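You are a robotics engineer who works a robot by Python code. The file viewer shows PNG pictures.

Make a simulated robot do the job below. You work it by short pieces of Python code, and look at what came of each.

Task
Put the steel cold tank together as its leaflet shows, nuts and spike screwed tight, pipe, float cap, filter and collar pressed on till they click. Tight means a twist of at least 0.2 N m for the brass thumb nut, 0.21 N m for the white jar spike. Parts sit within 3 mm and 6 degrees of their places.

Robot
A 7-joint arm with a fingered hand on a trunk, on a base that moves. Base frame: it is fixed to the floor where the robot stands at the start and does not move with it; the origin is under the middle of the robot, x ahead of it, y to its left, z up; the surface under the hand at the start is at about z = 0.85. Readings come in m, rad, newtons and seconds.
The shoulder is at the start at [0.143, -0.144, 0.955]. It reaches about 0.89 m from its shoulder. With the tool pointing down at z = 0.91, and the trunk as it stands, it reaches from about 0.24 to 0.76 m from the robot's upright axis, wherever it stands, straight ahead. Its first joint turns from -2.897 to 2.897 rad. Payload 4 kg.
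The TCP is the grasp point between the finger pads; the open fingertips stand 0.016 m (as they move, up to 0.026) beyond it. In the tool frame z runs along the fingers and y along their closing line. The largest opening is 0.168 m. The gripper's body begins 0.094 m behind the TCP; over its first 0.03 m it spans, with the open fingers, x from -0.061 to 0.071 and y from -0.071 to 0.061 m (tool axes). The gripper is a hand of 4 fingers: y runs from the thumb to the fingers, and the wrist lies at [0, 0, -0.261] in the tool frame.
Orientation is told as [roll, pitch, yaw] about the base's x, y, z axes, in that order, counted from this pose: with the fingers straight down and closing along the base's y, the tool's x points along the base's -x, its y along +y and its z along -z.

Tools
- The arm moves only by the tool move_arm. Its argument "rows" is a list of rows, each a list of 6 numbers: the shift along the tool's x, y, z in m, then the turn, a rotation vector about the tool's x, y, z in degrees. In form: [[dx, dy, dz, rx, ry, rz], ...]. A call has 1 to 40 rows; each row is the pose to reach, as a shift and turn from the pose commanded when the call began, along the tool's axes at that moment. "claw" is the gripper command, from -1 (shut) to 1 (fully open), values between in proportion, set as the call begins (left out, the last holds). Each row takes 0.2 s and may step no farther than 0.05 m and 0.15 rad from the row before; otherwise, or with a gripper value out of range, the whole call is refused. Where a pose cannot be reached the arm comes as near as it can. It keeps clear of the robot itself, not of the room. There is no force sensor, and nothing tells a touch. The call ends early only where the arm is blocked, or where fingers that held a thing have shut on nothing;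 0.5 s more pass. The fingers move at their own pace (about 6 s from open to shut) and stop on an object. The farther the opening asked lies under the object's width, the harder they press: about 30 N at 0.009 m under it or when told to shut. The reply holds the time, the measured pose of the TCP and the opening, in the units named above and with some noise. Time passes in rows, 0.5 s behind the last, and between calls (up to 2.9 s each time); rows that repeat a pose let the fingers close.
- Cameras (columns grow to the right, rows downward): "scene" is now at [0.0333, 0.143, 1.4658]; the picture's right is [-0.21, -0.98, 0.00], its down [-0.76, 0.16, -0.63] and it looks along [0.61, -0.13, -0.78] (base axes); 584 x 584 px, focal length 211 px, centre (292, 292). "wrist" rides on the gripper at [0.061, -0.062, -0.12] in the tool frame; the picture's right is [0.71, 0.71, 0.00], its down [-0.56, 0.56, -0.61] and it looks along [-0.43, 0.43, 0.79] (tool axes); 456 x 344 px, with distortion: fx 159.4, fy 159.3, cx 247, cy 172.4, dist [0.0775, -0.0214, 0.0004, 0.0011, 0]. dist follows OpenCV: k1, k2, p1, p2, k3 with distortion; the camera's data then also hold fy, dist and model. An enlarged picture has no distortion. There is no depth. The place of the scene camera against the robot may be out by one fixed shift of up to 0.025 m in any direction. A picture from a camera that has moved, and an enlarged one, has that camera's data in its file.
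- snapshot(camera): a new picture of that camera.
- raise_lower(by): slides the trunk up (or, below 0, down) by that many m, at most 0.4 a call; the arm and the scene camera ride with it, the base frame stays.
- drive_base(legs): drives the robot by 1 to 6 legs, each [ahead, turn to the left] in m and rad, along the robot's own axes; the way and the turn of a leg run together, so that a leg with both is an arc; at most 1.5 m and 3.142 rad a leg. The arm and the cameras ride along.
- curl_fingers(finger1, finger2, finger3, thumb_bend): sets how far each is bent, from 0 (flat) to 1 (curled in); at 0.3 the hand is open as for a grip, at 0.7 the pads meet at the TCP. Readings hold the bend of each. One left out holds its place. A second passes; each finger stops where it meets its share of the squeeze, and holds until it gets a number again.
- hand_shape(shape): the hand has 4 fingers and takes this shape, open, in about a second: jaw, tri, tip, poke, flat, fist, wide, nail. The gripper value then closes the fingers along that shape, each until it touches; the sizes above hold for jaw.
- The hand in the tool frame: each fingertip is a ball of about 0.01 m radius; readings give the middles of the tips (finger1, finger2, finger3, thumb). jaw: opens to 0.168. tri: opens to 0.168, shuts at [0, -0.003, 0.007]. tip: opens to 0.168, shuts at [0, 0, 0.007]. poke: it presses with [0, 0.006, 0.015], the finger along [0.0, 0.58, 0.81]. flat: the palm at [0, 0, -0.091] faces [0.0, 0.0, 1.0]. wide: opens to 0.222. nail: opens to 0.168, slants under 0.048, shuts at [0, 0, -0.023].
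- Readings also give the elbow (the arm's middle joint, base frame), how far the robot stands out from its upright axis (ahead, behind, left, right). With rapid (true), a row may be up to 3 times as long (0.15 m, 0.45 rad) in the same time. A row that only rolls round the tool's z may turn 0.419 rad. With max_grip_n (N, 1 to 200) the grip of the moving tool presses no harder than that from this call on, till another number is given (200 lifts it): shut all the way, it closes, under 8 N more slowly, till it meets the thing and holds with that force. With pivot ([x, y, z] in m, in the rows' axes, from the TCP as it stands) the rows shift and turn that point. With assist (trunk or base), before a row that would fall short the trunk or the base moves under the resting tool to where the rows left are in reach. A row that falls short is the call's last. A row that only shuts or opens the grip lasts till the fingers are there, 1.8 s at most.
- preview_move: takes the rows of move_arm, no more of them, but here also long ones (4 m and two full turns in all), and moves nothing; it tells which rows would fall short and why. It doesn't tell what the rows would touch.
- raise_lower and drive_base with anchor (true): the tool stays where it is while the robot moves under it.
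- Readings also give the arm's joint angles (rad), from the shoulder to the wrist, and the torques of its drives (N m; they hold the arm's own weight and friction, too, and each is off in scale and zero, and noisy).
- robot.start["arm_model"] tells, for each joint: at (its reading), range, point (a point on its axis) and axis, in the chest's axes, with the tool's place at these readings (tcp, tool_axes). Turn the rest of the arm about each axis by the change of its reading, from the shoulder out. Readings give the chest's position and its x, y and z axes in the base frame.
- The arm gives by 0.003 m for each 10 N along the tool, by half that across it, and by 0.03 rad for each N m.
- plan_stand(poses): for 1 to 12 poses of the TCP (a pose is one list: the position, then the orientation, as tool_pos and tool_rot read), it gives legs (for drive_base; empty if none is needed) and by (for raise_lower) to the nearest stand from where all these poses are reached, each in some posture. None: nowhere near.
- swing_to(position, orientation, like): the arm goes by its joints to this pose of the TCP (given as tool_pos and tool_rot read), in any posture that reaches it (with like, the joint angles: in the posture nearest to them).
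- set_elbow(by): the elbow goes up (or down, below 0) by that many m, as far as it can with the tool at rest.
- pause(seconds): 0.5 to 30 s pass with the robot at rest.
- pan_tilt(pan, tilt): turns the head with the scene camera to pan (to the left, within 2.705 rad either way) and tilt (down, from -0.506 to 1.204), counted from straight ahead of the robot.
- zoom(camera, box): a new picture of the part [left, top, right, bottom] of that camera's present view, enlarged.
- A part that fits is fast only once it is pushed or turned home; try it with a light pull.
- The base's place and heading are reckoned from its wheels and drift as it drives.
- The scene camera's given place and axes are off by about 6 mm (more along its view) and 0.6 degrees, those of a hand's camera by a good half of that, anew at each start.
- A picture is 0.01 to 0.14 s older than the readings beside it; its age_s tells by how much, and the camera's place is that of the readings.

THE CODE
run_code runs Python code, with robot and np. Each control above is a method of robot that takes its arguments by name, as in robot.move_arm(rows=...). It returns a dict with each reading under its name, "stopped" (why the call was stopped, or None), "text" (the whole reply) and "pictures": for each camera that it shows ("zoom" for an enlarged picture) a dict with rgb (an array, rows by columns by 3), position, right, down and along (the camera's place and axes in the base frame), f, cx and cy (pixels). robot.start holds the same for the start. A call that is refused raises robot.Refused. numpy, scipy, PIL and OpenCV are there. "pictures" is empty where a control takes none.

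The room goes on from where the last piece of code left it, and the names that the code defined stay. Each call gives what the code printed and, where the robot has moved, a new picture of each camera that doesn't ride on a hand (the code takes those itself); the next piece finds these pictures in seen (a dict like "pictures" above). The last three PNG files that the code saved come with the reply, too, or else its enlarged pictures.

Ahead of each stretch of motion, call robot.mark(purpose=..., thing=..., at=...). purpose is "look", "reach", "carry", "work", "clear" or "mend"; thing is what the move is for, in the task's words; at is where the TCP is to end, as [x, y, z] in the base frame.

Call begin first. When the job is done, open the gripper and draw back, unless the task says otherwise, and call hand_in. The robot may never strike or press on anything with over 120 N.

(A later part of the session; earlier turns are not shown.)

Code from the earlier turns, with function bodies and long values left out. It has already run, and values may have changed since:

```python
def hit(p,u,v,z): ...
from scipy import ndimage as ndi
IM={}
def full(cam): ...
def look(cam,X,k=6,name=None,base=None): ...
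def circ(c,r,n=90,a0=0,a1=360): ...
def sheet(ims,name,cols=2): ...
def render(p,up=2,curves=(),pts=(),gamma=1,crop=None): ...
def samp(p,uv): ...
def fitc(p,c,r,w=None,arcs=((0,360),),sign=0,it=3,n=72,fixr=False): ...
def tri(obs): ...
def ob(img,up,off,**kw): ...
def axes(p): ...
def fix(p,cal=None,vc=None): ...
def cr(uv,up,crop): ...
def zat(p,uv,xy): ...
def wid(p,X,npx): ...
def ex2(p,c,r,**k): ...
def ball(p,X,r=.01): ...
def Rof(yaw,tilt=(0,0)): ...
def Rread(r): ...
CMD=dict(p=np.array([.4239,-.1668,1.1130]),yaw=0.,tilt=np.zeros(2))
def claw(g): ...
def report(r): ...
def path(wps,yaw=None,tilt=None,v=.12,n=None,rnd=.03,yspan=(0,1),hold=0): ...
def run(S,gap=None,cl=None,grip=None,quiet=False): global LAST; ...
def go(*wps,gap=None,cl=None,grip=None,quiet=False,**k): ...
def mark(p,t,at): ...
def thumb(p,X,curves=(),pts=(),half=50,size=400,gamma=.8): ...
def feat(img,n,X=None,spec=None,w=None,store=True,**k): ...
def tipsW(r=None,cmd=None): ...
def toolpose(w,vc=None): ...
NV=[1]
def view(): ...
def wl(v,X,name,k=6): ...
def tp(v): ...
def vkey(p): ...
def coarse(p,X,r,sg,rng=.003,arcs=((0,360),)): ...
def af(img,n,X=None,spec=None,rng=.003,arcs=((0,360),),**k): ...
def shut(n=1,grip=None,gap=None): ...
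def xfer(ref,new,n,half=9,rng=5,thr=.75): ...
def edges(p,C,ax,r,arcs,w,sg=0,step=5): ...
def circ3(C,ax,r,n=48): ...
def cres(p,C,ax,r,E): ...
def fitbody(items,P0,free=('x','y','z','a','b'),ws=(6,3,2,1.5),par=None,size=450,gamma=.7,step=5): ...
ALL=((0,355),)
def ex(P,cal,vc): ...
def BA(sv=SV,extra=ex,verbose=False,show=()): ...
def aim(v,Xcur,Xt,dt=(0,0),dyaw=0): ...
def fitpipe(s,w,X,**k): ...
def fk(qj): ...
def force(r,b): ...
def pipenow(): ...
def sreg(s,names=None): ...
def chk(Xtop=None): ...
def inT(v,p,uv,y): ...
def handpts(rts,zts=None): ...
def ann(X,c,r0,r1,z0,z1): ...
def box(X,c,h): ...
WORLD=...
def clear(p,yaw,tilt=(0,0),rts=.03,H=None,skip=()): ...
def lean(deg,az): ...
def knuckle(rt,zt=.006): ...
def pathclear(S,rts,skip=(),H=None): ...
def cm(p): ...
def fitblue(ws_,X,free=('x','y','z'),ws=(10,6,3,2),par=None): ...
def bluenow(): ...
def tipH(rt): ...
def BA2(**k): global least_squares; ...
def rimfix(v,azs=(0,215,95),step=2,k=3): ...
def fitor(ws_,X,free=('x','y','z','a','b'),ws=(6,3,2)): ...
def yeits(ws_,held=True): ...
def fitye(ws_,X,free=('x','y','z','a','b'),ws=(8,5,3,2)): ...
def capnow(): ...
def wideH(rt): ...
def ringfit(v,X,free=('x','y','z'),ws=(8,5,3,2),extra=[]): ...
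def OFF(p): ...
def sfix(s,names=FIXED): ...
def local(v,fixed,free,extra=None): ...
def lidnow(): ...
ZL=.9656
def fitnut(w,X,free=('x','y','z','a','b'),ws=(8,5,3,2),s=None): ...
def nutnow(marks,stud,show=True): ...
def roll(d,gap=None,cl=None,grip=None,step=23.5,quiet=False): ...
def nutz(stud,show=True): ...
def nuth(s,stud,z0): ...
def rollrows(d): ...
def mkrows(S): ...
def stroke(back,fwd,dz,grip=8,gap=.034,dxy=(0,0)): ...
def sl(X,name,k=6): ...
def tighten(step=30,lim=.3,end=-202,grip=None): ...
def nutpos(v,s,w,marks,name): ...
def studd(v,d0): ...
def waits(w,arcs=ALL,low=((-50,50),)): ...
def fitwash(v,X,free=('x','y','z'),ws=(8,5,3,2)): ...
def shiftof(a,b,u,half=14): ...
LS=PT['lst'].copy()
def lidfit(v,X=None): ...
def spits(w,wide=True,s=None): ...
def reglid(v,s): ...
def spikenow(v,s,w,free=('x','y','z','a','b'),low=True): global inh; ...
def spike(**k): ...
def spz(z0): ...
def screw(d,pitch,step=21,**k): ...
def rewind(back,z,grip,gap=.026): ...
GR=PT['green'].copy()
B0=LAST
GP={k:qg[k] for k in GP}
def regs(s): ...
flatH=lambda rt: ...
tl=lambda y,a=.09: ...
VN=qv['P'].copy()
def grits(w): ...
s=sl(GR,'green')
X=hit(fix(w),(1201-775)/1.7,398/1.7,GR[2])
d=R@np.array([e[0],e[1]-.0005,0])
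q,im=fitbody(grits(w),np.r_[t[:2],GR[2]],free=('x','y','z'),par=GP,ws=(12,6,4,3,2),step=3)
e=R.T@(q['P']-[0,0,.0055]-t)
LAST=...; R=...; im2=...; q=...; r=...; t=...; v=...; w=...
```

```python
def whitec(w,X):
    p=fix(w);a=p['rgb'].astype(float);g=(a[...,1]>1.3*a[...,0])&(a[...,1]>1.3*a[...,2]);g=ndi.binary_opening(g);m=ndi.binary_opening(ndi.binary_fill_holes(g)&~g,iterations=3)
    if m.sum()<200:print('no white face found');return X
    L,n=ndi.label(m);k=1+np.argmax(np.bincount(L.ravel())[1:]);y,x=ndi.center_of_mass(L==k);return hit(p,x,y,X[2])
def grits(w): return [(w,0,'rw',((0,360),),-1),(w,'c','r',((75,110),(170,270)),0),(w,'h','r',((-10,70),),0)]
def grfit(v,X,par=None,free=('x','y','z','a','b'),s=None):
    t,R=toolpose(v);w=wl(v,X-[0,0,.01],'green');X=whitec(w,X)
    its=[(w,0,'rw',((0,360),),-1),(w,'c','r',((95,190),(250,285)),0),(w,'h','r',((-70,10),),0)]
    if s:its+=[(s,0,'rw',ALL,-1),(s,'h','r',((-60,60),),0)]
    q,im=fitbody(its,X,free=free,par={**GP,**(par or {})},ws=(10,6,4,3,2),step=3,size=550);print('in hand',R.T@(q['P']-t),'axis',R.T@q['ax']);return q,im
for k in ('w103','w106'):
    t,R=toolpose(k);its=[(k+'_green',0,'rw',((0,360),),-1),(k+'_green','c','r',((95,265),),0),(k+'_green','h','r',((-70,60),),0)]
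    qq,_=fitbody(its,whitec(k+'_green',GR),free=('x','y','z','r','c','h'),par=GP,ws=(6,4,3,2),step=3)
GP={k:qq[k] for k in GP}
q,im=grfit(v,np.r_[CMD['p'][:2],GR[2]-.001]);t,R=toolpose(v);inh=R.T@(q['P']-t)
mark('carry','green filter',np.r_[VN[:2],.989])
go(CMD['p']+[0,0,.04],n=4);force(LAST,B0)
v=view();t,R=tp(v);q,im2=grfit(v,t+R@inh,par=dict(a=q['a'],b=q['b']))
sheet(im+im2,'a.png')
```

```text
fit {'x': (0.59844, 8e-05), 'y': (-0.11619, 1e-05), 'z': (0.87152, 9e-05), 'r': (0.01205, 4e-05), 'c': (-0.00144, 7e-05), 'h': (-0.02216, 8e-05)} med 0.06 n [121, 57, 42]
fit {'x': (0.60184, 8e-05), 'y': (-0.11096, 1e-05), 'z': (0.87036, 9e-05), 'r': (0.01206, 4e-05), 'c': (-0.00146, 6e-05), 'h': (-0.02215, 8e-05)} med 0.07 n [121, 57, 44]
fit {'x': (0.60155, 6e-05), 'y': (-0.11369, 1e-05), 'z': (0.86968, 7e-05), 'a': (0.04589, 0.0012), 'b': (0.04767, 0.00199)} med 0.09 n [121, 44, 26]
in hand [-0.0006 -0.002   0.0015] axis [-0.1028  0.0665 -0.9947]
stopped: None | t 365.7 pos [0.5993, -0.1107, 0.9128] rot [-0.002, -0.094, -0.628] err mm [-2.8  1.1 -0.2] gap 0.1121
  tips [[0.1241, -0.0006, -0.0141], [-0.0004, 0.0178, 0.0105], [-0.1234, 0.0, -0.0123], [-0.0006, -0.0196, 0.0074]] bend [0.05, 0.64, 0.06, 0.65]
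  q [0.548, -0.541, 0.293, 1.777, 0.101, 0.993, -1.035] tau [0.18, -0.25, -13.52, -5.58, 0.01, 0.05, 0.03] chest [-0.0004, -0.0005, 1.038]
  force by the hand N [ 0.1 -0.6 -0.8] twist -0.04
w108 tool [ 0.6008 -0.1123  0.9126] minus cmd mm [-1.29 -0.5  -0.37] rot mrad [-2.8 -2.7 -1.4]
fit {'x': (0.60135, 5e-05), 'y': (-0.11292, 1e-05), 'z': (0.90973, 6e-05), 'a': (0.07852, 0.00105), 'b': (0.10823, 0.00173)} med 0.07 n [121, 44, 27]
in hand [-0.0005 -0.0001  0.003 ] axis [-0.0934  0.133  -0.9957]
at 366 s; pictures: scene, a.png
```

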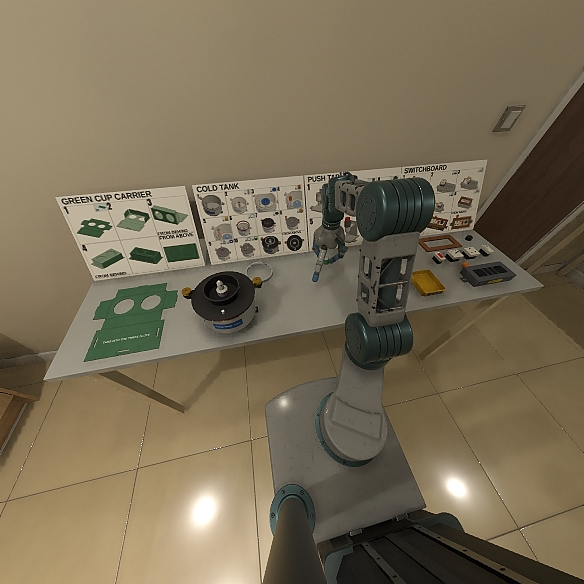

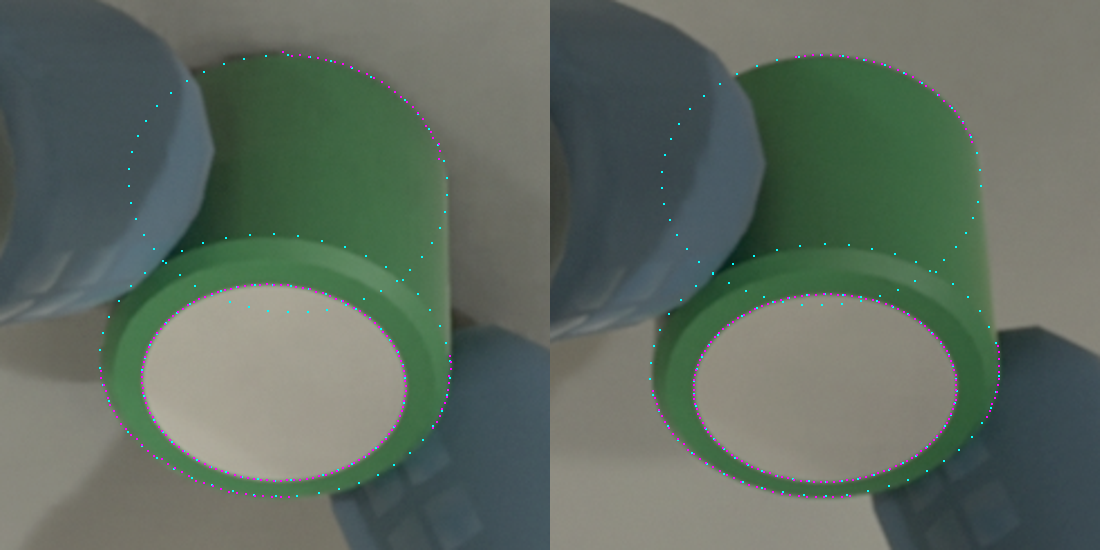

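```python
inh=R.T@(q['P']-t);axh=R.T@q['ax'];axh/=np.linalg.norm(axh)
def upright(yaw,axh):
    a=Rof(yaw)@axh;k=np.cross(a,[0,0,1]);return (k/np.linalg.norm(k)*np.arccos(a[2]))[:2]
def tcpfor(top,yaw,tilt): return np.array(top)-Rof(yaw,tilt)@inh
Hn=lambda o=0:handpts([.124,.0178+o,.1234,.0196+o],[-.0135,.0105,-.0123,.0074])
WORLD.pop('green',None)
for y in (-20,-12,-5,0,8):
    T=upright(y,axh);c=tcpfor(np.r_[VN[:2],ZL+.022],y,T);print(y,T,c,clear(c,y,T,H=Hn()),clear(c,y,T,H=Hn(.008)),clear(c-[0,0,.003],y,T,H=Hn()))
y=-10;T=upright(y,axh);c=cm(tcpfor(np.r_[VN[:2],.976+.022+.024],y,T))
S=path([np.r_[.57,-.09,1.05],np.r_[.41,.16,1.085],np.r_[c[:2],1.075],c],yaw=y,tilt=T,v=.14,rnd=.05,yspan=(.1,.8));print(len(S),pathclear(S,0,H=Hn()),min(min(WORLD[n](circ(s[:3]-[0,0,.026],.013,24)).min() for n in WORLD) for s in S))
pv=robot.preview_move(rows=mkrows(S))['text'];print(pv);assert pv.startswith('every') and pathclear(S,0,H=Hn())[0][0]>.015
mark('carry','green filter',np.r_[VN[:2],.99])
run(S);B0=LAST
v=view();t,R=tp(v);q,im2=grfit(v,t+R@inh);w=wl(v,VN,'vnt');s=sl([.42,.27,.99],'tank');sfix(s,['lab1','lab2'])
cv=[circ(VN,.004,16),circ(np.r_[VN[:2],ZL],.004,16)]
sheet(im2+[render(fix(w),1.7,cv,gamma=.8),render(fix(v),1.7),render(fix(s),1.3,cv,gamma=.7)],'a.png',2)
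```

```text
-20 [ 0.0927 -0.1326] [0.3821 0.2689 0.9905] (0.0045, 'lid', 'd3') (0.0034, 'lid', 'd3') (0.0015, 'lid', 'd3')
-12 [ 0.1102 -0.1184] [0.3821 0.2688 0.9905] (0.0045, 'lid', 'd3') (0.0034, 'lid', 'd3') (0.0015, 'lid', 'd3')
-5 [ 0.1238 -0.1041] [0.3822 0.2687 0.9905] (0.0045, 'lid', 'd3') (0.0034, 'lid', 'd3') (0.0015, 'lid', 'd3')
0 [ 0.1324 -0.0929] [0.3822 0.2686 0.9905] (0.0045, 'lid', 'd3') (0.0034, 'lid', 'd3') (0.0015, 'lid', 'd3')
8 [ 0.1441 -0.0736] [0.3822 0.2685 0.9905] (0.0045, 'lid', 'd3') (0.0034, 'lid', 'd3') (0.0015, 'lid', 'd3')
21 ((0.0184, 'lid', 'd1'), 20) 0.00856944139218302
every row is in reach
fingertips at the last pose, as now bent (base frame): [[0.258, 0.291, 1.027], [0.385, 0.289, 1.017], [0.5, 0.246, 1.049], [0.379, 0.252, 1.016]]
stopped: None | t 370.3 pos [0.3813, 0.2706, 1.0259] rot [0.13, -0.094, -0.181] err mm [-1.2  1.8  0. ] gap 0.1121
  tips [[0.124, 0.0001, -0.0132], [-0.0004, 0.0178, 0.0105], [-0.1234, 0.0, -0.0123], [-0.0006, -0.0196, 0.0074]] bend [0.05, 0.64, 0.06, 0.65]
  q [-0.152, -0.934, -0.276, 2.03, 0.154, 1.234, -0.457] tau [1.32, -0.37, -6.25, -5.71, -0.2, -0.13, 0.1] chest [-0.0004, -0.0004, 1.0377]
w109 tool [0.3814 0.2703 1.0254] minus cmd mm [-1.18  1.44 -0.44] rot mrad [-3.8 -1.2 -1.4]
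fit {'x': (0.38204, 5e-05), 'y': (0.27029, 4e-05), 'z': (1.02284, 7e-05), 'a': (-0.00077, 0.00111), 'b': (0.00779, 0.00175)} med 0.15 n [121, 44, 27]
in hand [-0.0004 -0.0002  0.0027] axis [-0.0923  0.1359 -0.9865]
xfer lab1 [1.93 2.93] 0.98
xfer lab2 [1.21 2.91] 0.98
at 370 s; pictures: scene, a.png
```

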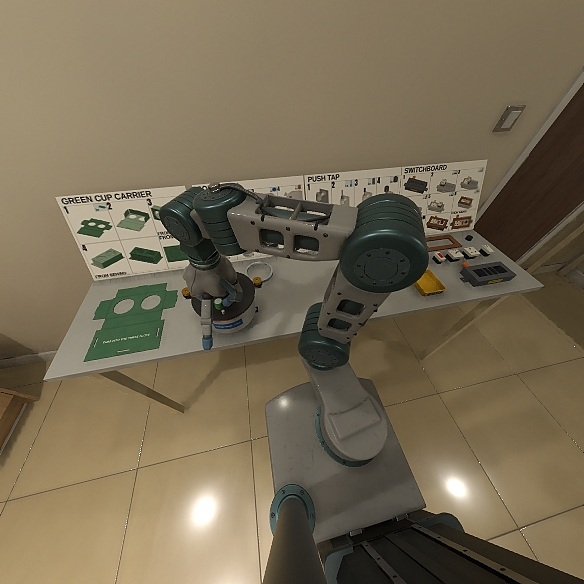

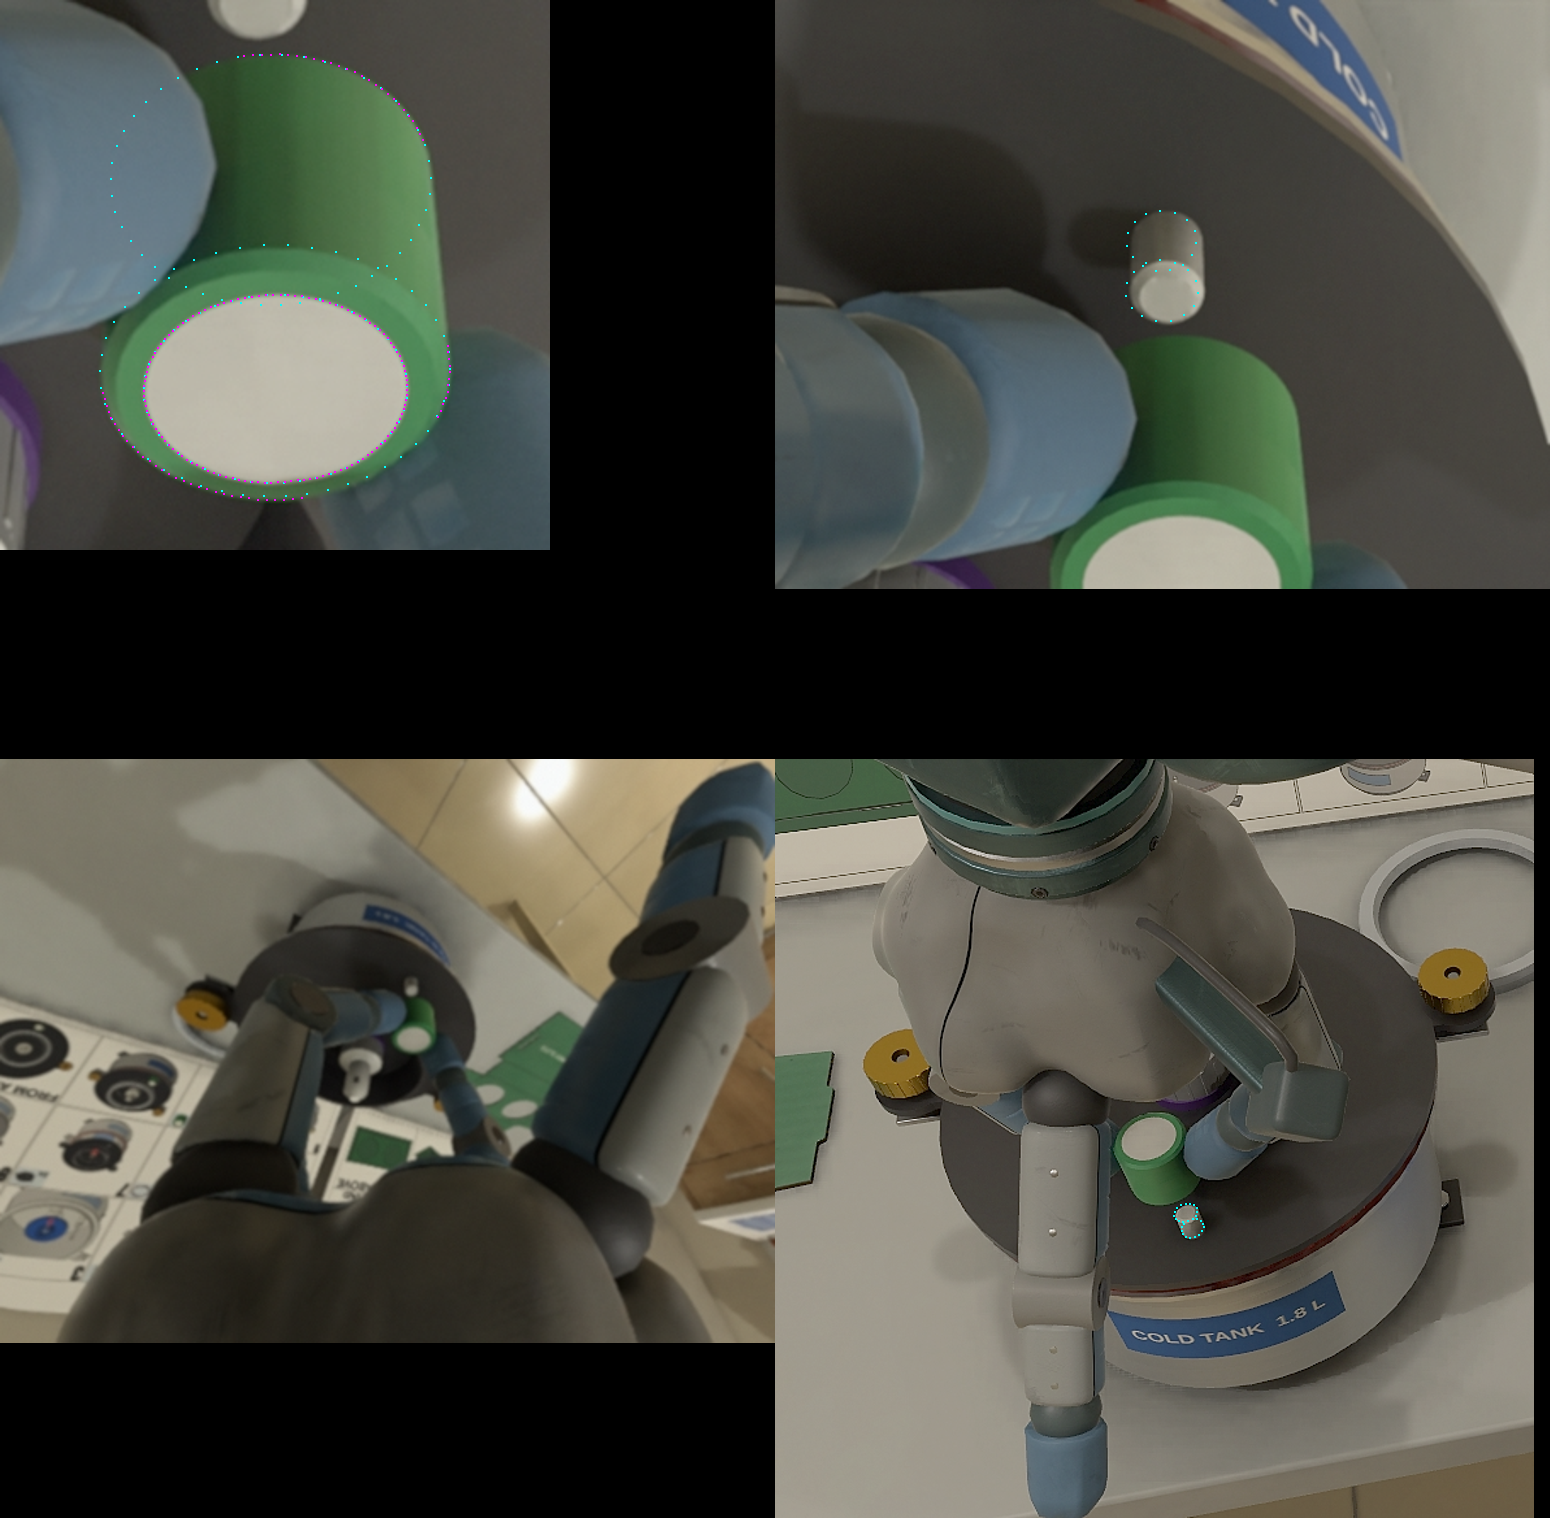

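```python
def regedge(v):
    w2=wl(v,np.r_[.41,.26,ZL],'lid',2)
    ql,im=fitbody([(w2,0,'R',((-70,45),),0)],np.r_[LS[:2],ZL],free=('x','y','z'),par=dict(R=.0945),ws=(4,3,2),step=1.5,size=700);return ql,im
ql,im=regedge(v);print('lid',ql['P']-np.r_[LS[:2],ZL])
pin=lambda k:[(k,0,'r',((90,270),),0),(k,-.01,'r',((-60,60),),0)]
qp,im3=fitbody(pin(w),VN,free=('x','y'),par=dict(r=.004),ws=(5,3,2));print('pin',qp['P']-VN,'foot-pin',q['P']+q['ax']*GP['h']-qp['P'])
qs,im4=fitbody(pin(s),VN,free=('x','y'),par=dict(r=.004),ws=(3,2));
qq,im5=fitbody([(s,0,'rw',ALL,-1),(s,'h','r',((-60,60),),0)],q['P'],free=('x','y'),par={**GP,'a':q['a'],'b':q['b']},ws=(4,3,2));print('scene foot-pin',qq['P']+qq['ax']*GP['h']-qs['P'])
sheet(im+im3+im4+im5,'a.png',2)
```

```text
fit {'x': (0.45721, 0.00042), 'y': (0.26984, 0.00019), 'z': (0.95451, 0.00107)} med 0.22 n [71]
lid [ 0.0017  0.0011 -0.0111]
fit {'x': (0.38269, 3e-05), 'y': (0.26943, 4e-05)} med 0.38 n [36, 25]
pin [-0.0003  0.0006  0.    ] foot-pin [-0.0006  0.0007  0.0251]
fit {'x': (0.38245, 5e-05), 'y': (0.2686, 6e-05)} med 0.12 n [37, 25]
fit {'x': (0.38143, 4e-05), 'y': (0.26958, 4e-05)} med 0.12 n [72, 25]
scene foot-pin [-0.001   0.0008  0.0251]
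at 370 s; pictures: a.png
```

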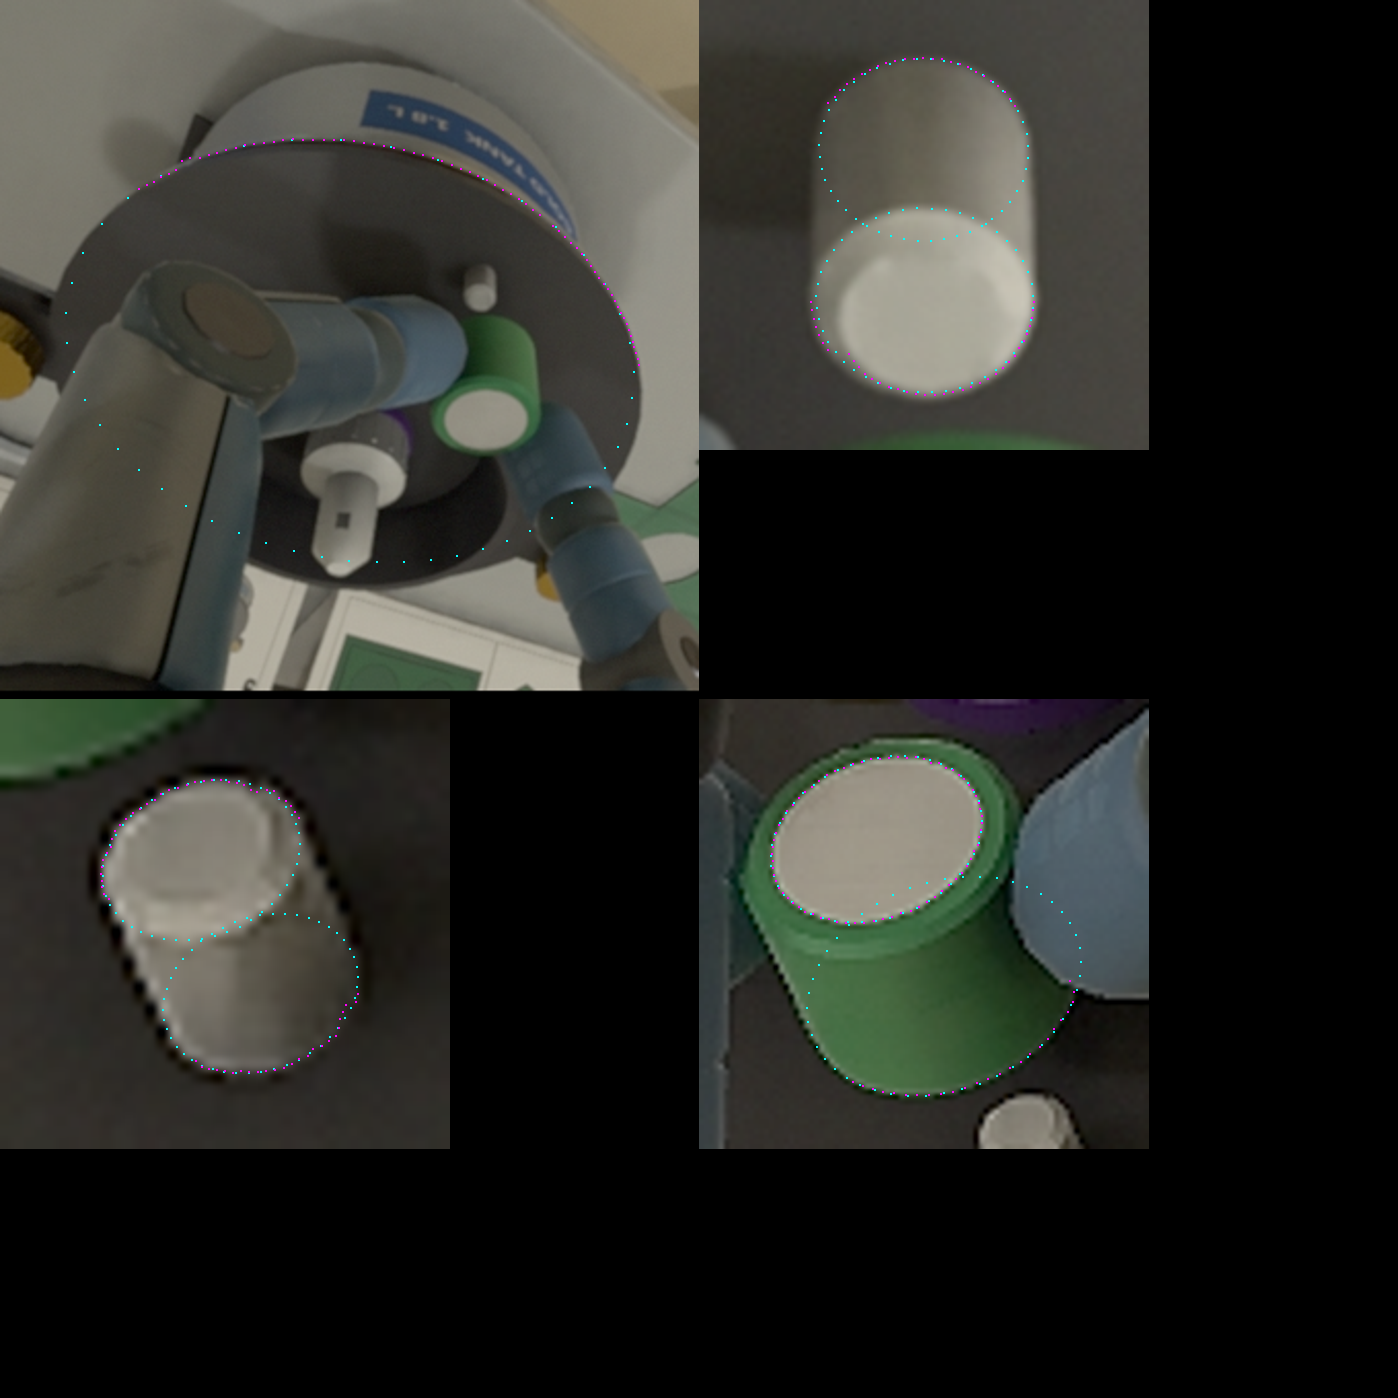

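```python
inh=R.T@(q['P']-t);PS=qs['P'].copy()
def filt():
    global inh
    v=view();t,R=tp(v);q,im=grfit(v,t+R@inh);inh=R.T@(q['P']-t);s=sl([.42,.27,.99],'tank');sfix(s,['lab1','lab2'])
    its=[(s,0,'rw',ALL,-1),(s,'h','r',((-60,60),),0)]
    qq,im5=fitbody(its,q['P']+PS-VN,free=('x','y'),par={**GP,'a':q['a'],'b':q['b']},ws=(5,3,2),size=550);q3,_=fitbody(its,np.r_[PS[0]-q['a']*GP['h'],qq['y'],q['z']],free=('y','z'),par={**GP,'a':q['a'],'b':q['b']},ws=(5,3,2))
    print('wrist foot-pin',np.round((q['P']+q['ax']*GP['h']-VN)*1e3,1),'scene',np.round((qq['P']+qq['ax']*GP['h']-PS)*1e3,1),'foot over lid mm: wrist',round((q['z']+GP['h']-ZL)*1e3,2),'scene',round((q3['z']+GP['h']-ZL)*1e3,2))
    sheet(im+im5+[thumb(fix(s),VN,[],half=90,size=550,gamma=.7)],'a.png',3);return q
mark('carry','green filter',np.r_[VN[:2],.99])
c=CMD['p']+[.0008,-.001,0]
go(c-[0,0,.012],c-[0,0,.026],n=7,rnd=.003);force(LAST,B0)
q=filt()
```

```text
stopped: None | t 372.0 pos [0.3813, 0.2685, 0.9994] rot [0.132, -0.094, -0.181] err mm [-2.   0.7 -0.5] gap 0.1121
  tips [[0.124, 0.0001, -0.0132], [-0.0004, 0.0178, 0.0105], [-0.1234, 0.0, -0.0123], [-0.0006, -0.0196, 0.0074]] bend [0.05, 0.64, 0.06, 0.65]
  q [-0.138, -0.935, -0.262, 2.108, 0.115, 1.14, -0.429] tau [1.02, -0.34, -5.93, -5.67, -0.19, -0.13, 0.09] chest [-0.0004, -0.0004, 1.0377]
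  force by the hand N [ 0.1  0.1 -0.5] twist -0.01
w110 tool [0.3831 0.2696 0.9984] minus cmd mm [-0.19  1.71 -1.52] rot mrad [-3.4 -2.3 -1. ]
fit {'x': (0.38387, 5e-05), 'y': (0.26955, 4e-05), 'z': (0.99578, 7e-05), 'a': (0.00512, 0.0011), 'b': (0.0067, 0.00171)} med 0.14 n [121, 44, 27]
in hand [-0.0005 -0.0002  0.0026] axis [-0.0992  0.1363 -0.9857]
xfer lab1 [2.05 2.89] 0.65
xfer lab2 [1.08 2.9 ] 0.98
fit {'x': (0.3831, 4e-05), 'y': (0.26844, 4e-05)} med 0.09 n [72, 25]
fit {'y': (0.26827, 4e-05), 'z': (0.99649, 5e-05)} med 0.1 n [72, 25]
wrist foot-pin [ 0.8  0.6 -2. ] scene [ 0.5 -0.3 -2. ] foot over lid mm: wrist 8.02 scene 8.73
at 372 s; pictures: scene, a.png
```

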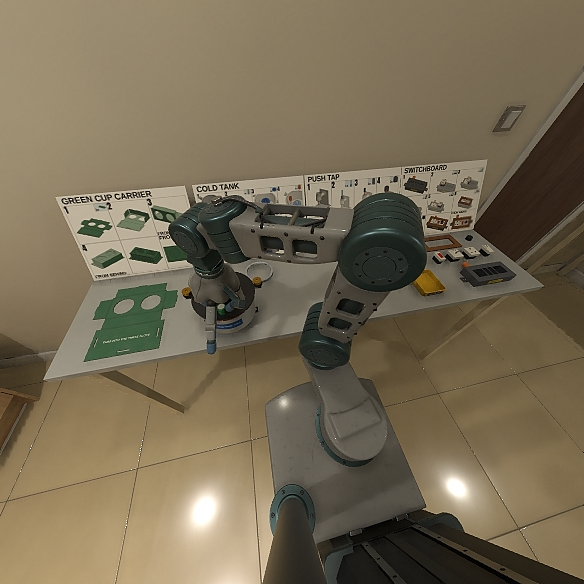

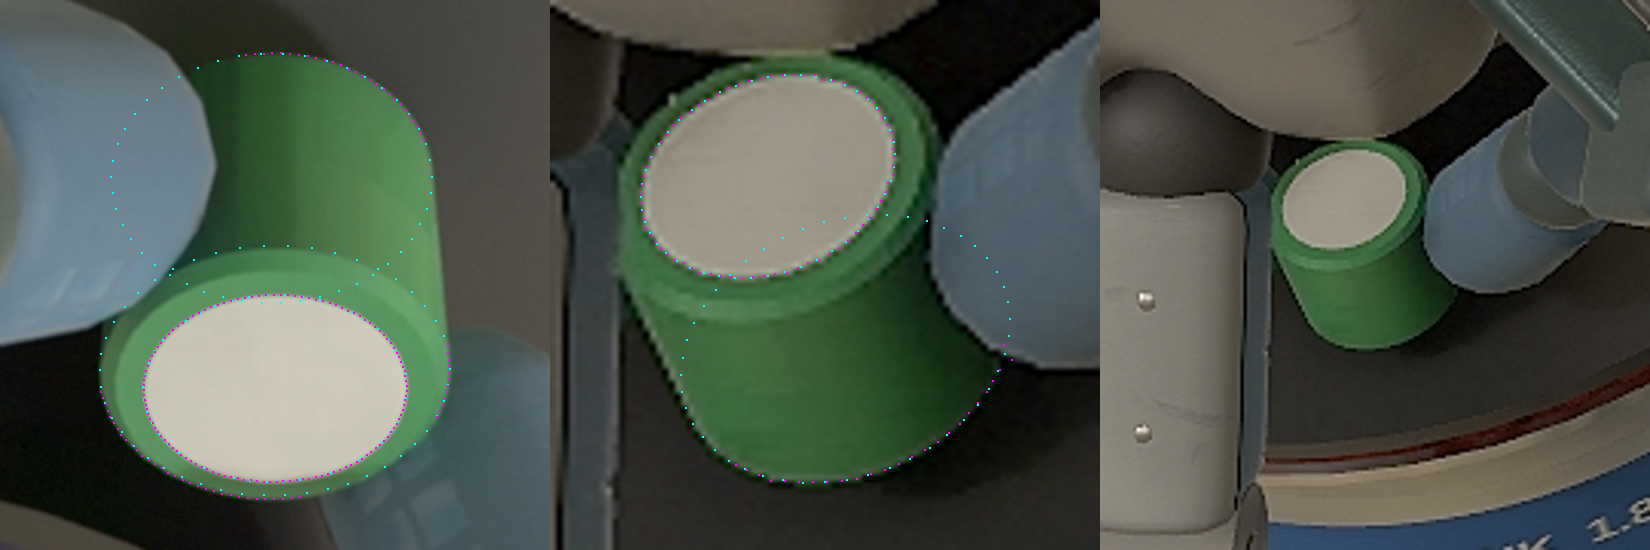

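```python
B0=LAST;z_free=CMD['p'][2]
mark('work','green filter',CMD['p']-[0,0,.0087])
go(CMD['p']+[0,.0002,-.0105],n=6);force(LAST,B0)
q=filt()
```

```text
stopped: None | t 373.7 pos [0.383, 0.2708, 0.9895] rot [0.132, -0.094, -0.181] err mm [-0.3  2.8  0.1] gap 0.1128
  tips [[0.124, 0.0001, -0.0132], [0.0004, 0.0168, 0.0119], [-0.1234, 0.0, -0.0123], [-0.0001, -0.022, 0.007]] bend [0.05, 0.65, 0.06, 0.64]
  q [-0.136, -0.939, -0.255, 2.135, 0.106, 1.103, -0.421] tau [1.32, -0.05, -4.33, -4.25, 0.06, 0.5, 0.07] chest [-0.0005, -0.0002, 1.0378]
  force by the hand N [ 0.  -2.2 -3.3] twist -0.02
w111 tool [0.3817 0.2702 0.9913] minus cmd mm [-1.67  2.2   1.9 ] rot mrad [ 0.6 -3.1 -0.1]
fit {'x': (0.38217, 6e-05), 'y': (0.26901, 5e-05), 'z': (0.98943, 8e-05), 'a': (-0.00018, 0.0011), 'b': (-0.00123, 0.00196)} med 0.13 n [121, 44, 27]
in hand [-0.0005 -0.0014  0.0017] axis [-0.0955  0.1317 -0.9867]
xfer lab1 [2.3  2.47] 0.47
xfer lab2 [1.57 2.34] 0.98
fit {'x': (0.38115, 4e-05), 'y': (0.26807, 4e-05)} med 0.15 n [72, 23]
fit {'y': (0.2685, 4e-05), 'z': (0.98766, 5e-05)} med 0.12 n [72, 23]
wrist foot-pin [-0.8  0.2 -8.3] scene [-1.3 -0.5 -8.3] foot over lid mm: wrist 1.68 scene -0.09
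at 374 s; pictures: scene, a.png
```

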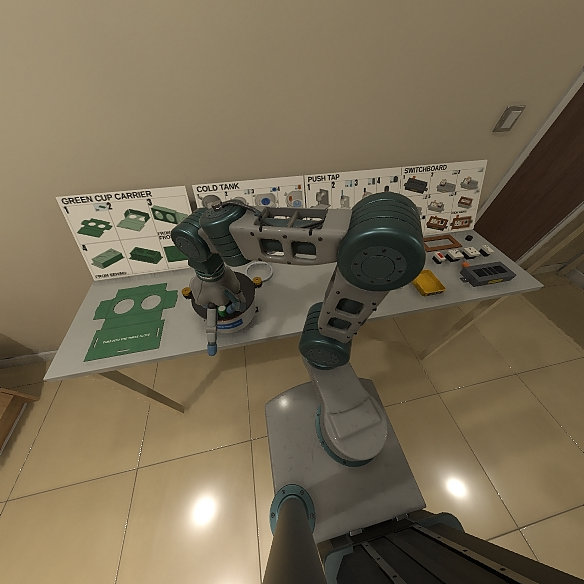

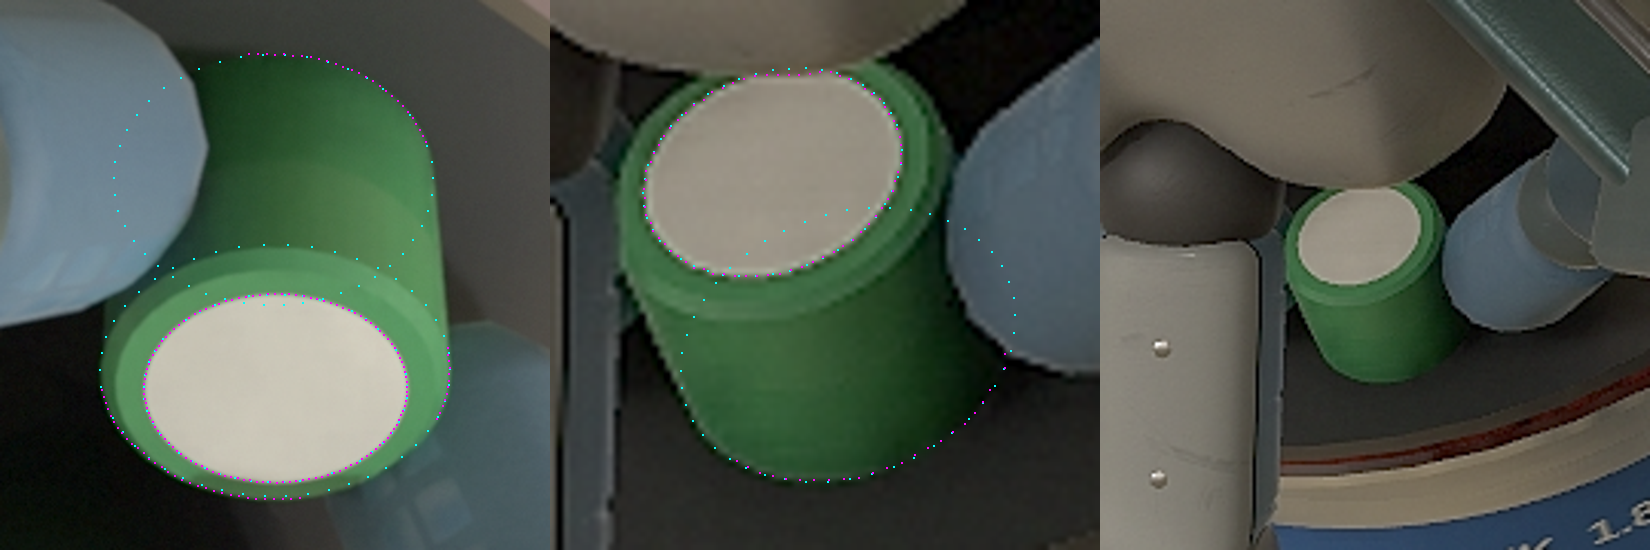

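```python
mark('work','green filter',CMD['p'])
go(CMD['p']+[0,.001,-.0035],n=4);force(LAST,B0)
q=filt()
```

```text
stopped: None | t 375.1 pos [0.382, 0.2689, 0.9891] rot [0.135, -0.096, -0.184] err mm [-1.3 -0.1  3.2] gap 0.1124
  tips [[0.124, 0.0001, -0.0132], [0.0004, 0.0168, 0.0119], [-0.1234, 0.0, -0.0123], [0.0004, -0.0198, 0.0076]] bend [0.05, 0.65, 0.07, 0.66]
  q [-0.136, -0.939, -0.255, 2.14, 0.108, 1.098, -0.419] tau [0.8, -0.36, -2.9, -3.56, -0.27, -0.02, 0.08] chest [-0.0008, -0.0008, 1.0378]
  force by the hand N [ 0.4  0.9 -8.4] twist -0.01
w112 tool [0.3807 0.2696 0.9884] minus cmd mm [-2.68  0.59  2.48] rot mrad [ 1.  -3.8 -2. ]
fit {'x': (0.38144, 6e-05), 'y': (0.26912, 4e-05), 'z': (0.98754, 7e-05), 'a': (0.00065, 0.00113), 'b': (0.0012, 0.00178)} med 0.13 n [121, 44, 27]
in hand [-0.0008 -0.0005  0.0008] axis [-0.0965  0.1348 -0.9862]
xfer lab1 [1.05 2.84] 0.37
xfer lab2 [0.26 2.88] 0.98
fit {'x': (0.38269, 4e-05), 'y': (0.26866, 4e-05)} med 0.13 n [64, 25]
fit {'y': (0.26859, 5e-05), 'z': (0.98784, 6e-05)} med 0.13 n [63, 25]
wrist foot-pin [ -1.5   0.2 -10.2] scene [  0.2   0.  -10.2] foot over lid mm: wrist -0.21 scene 0.09
at 375 s; pictures: scene, a.png
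```

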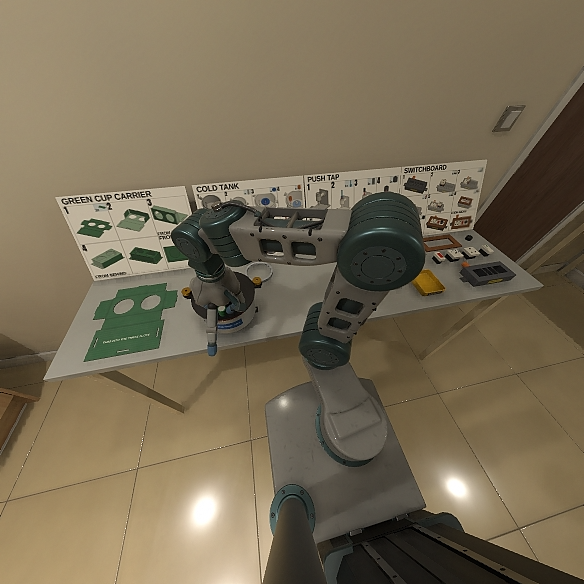

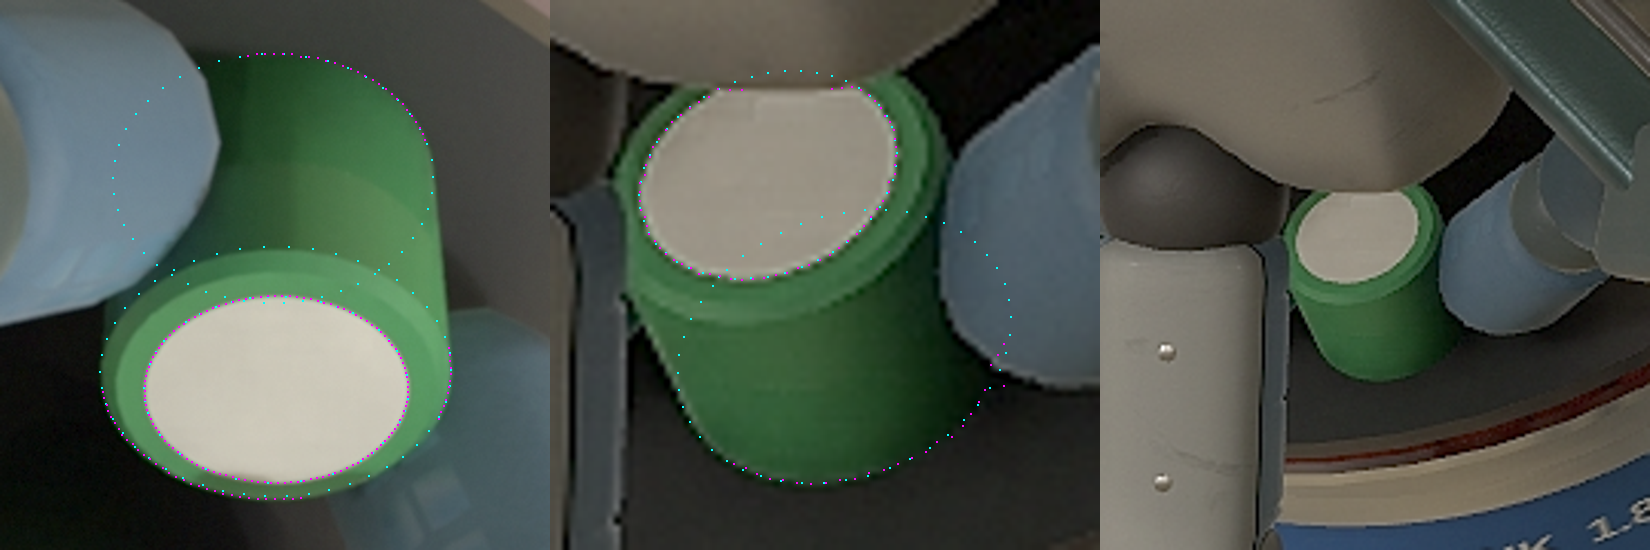

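```python
mark('work','green filter',CMD['p'])
go(CMD['p']+[0,0,-.0028],n=3);force(LAST,B0)
q=filt()
zc=.9877+(toolpose('w%d'%NV[0])[0]-q['P'])[2]+.0006+.0016;print('pull to',zc)
go(np.r_[CMD['p'][:2]-[0,.0006],zc],n=4);force(LAST,B0)
q=filt()
```

```text
stopped: None | t 375.7 pos [0.3808, 0.2699, 0.9876] rot [0.135, -0.096, -0.184] err mm [-2.5  0.9  4.5] gap 0.1122
  tips [[0.124, 0.0001, -0.0132], [-0.0001, 0.0184, 0.0114], [-0.1234, 0.0, -0.0123], [-0.0004, -0.0202, 0.0055]] bend [0.05, 0.65, 0.07, 0.65]
  q [-0.136, -0.939, -0.253, 2.145, 0.105, 1.091, -0.417] tau [0.47, -0.39, -2.38, -3.53, -0.19, -0.07, 0.03] chest [-0.0006, -0.0001, 1.0376]
  force by the hand N [ 0.9  1.1 -9.3] twist -0.06
w113 tool [0.3824 0.2702 0.987 ] minus cmd mm [-0.96  1.15  3.92] rot mrad [ 2.3 -3.2 -1.7]
fit {'x': (0.38313, 6e-05), 'y': (0.26981, 4e-05), 'z': (0.98801, 8e-05), 'a': (0.00166, 0.00107), 'b': (0.00147, 0.00182)} med 0.13 n [121, 44, 27]
in hand [-0.0009 -0.0001 -0.0009] axis [-0.0966  0.1364 -0.9859]
xfer lab1 [1.28 2.82] 0.32
xfer lab2 [0.23 2.87] 0.97
fit {'x': (0.38231, 5e-05), 'y': (0.26851, 5e-05)} med 0.11 n [58, 22]
fit {'y': (0.26857, 5e-05), 'z': (0.98777, 6e-05)} med 0.11 n [58, 22]
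wrist foot-pin [ 0.1  0.9 -9.7] scene [-0.2 -0.1 -9.7] foot over lid mm: wrist 0.26 scene 0.01
pull to 0.9888952605063561
stopped: None | t 376.7 pos [0.3811, 0.269, 0.9885] rot [0.13, -0.094, -0.183] err mm [-2.2  0.6 -0.4] gap 0.1122
  tips [[0.124, 0.0001, -0.0132], [-0.0001, 0.0184, 0.0114], [-0.1234, 0.0, -0.0123], [-0.0004, -0.0202, 0.0055]] bend [0.05, 0.64, 0.07, 0.65]
  q [-0.136, -0.937, -0.255, 2.14, 0.106, 1.101, -0.419] tau [0.26, -0.5, -5.84, -5.63, -0.02, -0.1, 0.09] chest [-0.0002, 0.0003, 1.0374]
  force by the hand N [ 0.3 -0.3 -0.1] twist 0.0
w114 tool [0.3797 0.2693 0.9885] minus cmd mm [-3.61  0.81 -0.44] rot mrad [-2.5 -0.3 -0.9]
fit {'x': (0.38045, 6e-05), 'y': (0.26909, 4e-05), 'z': (0.9882, 7e-05), 'a': (0.00251, 0.00109), 'b': (0.00246, 0.00174)} med 0.11 n [121, 44, 27]
in hand [-0.0007 -0.0001  0.0003] axis [-0.0953  0.1323 -0.9866]
xfer lab1 [2.1  2.59] 0.33
xfer lab2 [0.96 2.28] 0.99
fit {'x': (0.38208, 4e-05), 'y': (0.2684, 4e-05)} med 0.1 n [63, 24]
fit {'y': (0.26855, 4e-05), 'z': (0.98761, 6e-05)} med 0.09 n [63, 24]
wrist foot-pin [-2.6  0.2 -9.6] scene [-0.4 -0.3 -9.6] foot over lid mm: wrist 0.45 scene -0.14
at 377 s; pictures: scene, a.png
```

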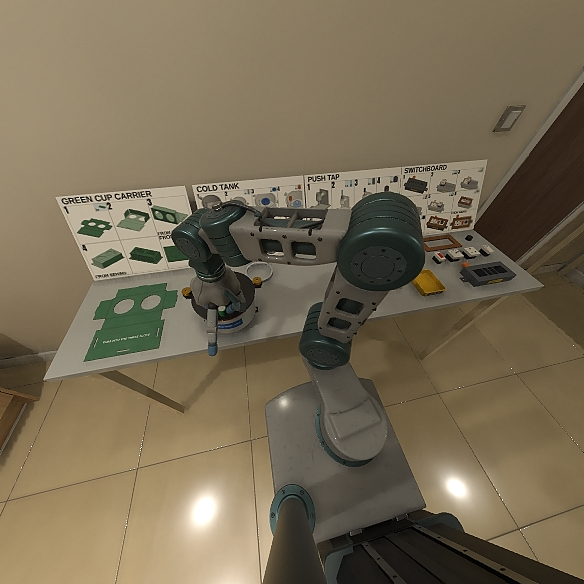

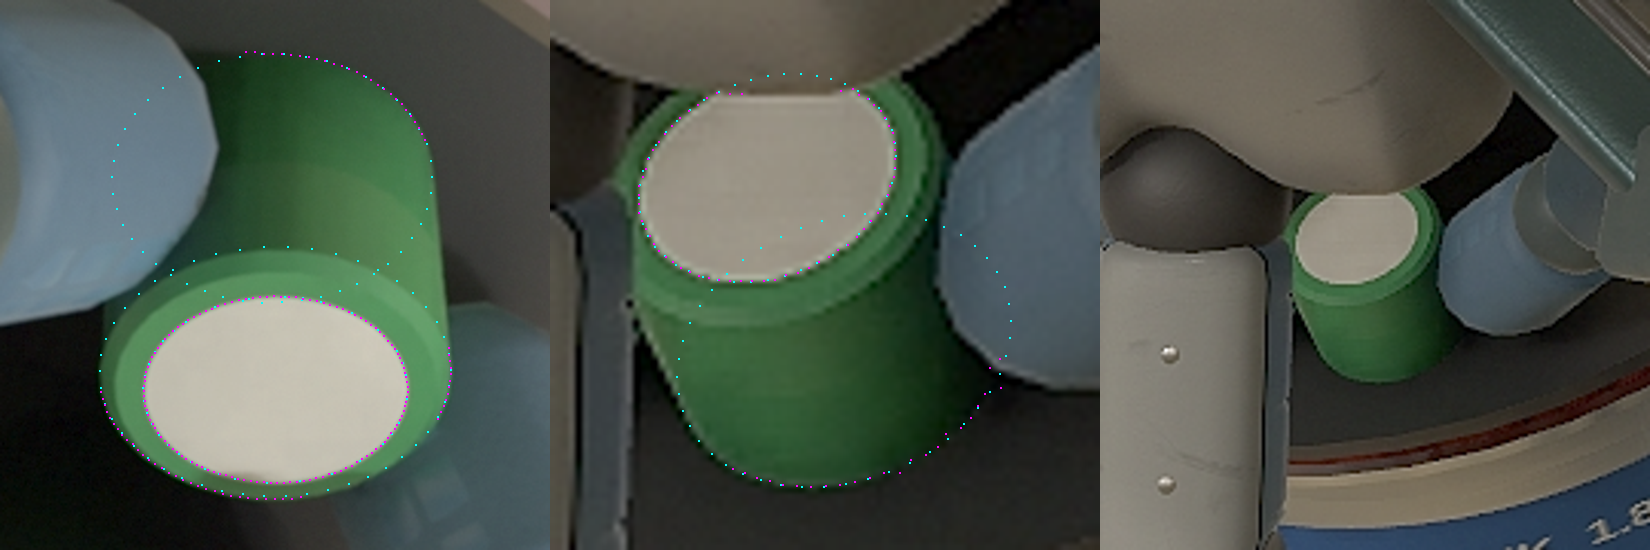

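```python
mark('work','green filter',CMD['p']+[0,0,.0016])
go(CMD['p']+[0,0,.0017],n=2);force(LAST,B0)
q=filt()
```

```text
stopped: None | t 377.2 pos [0.3813, 0.2693, 0.9894] rot [0.129, -0.093, -0.181] err mm [-2.   0.9 -1.2] gap 0.1122
  tips [[0.124, 0.0001, -0.0132], [-0.0001, 0.0184, 0.0114], [-0.1234, 0.0, -0.0123], [-0.0004, -0.0202, 0.0055]] bend [0.05, 0.64, 0.07, 0.65]
  q [-0.136, -0.937, -0.255, 2.136, 0.106, 1.105, -0.421] tau [0.63, -0.42, -6.83, -5.92, 0.12, -0.2, 0.1] chest [-0.0004, 0.0008, 1.0371]
  force by the hand N [ 0.9 -0.6  1.5] twist 0.01
w115 tool [0.3813 0.2695 0.9894] minus cmd mm [-2.06  1.09 -1.21] rot mrad [-2.3 -0.6 -1.4]
fit {'x': (0.38179, 6e-05), 'y': (0.26947, 4e-05), 'z': (0.98857, 7e-05), 'a': (0.00176, 0.00108), 'b': (-0.00098, 0.00184)} med 0.12 n [121, 43, 27]
in hand [-0.0004 -0.0001  0.0008] axis [-0.0954  0.129  -0.987 ]
xfer lab1 [2.24 2.59] 0.33
xfer lab2 [1.3  2.31] 0.98
fit {'x': (0.38175, 5e-05), 'y': (0.26832, 5e-05)} med 0.22 n [72, 23]
fit {'y': (0.26857, 5e-05), 'z': (0.98756, 6e-05)} med 0.19 n [72, 22]
wrist foot-pin [-1.2  0.6 -9.2] scene [-0.7 -0.3 -9.2] foot over lid mm: wrist 0.82 scene -0.19
at 377 s; pictures: scene, a.png
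```

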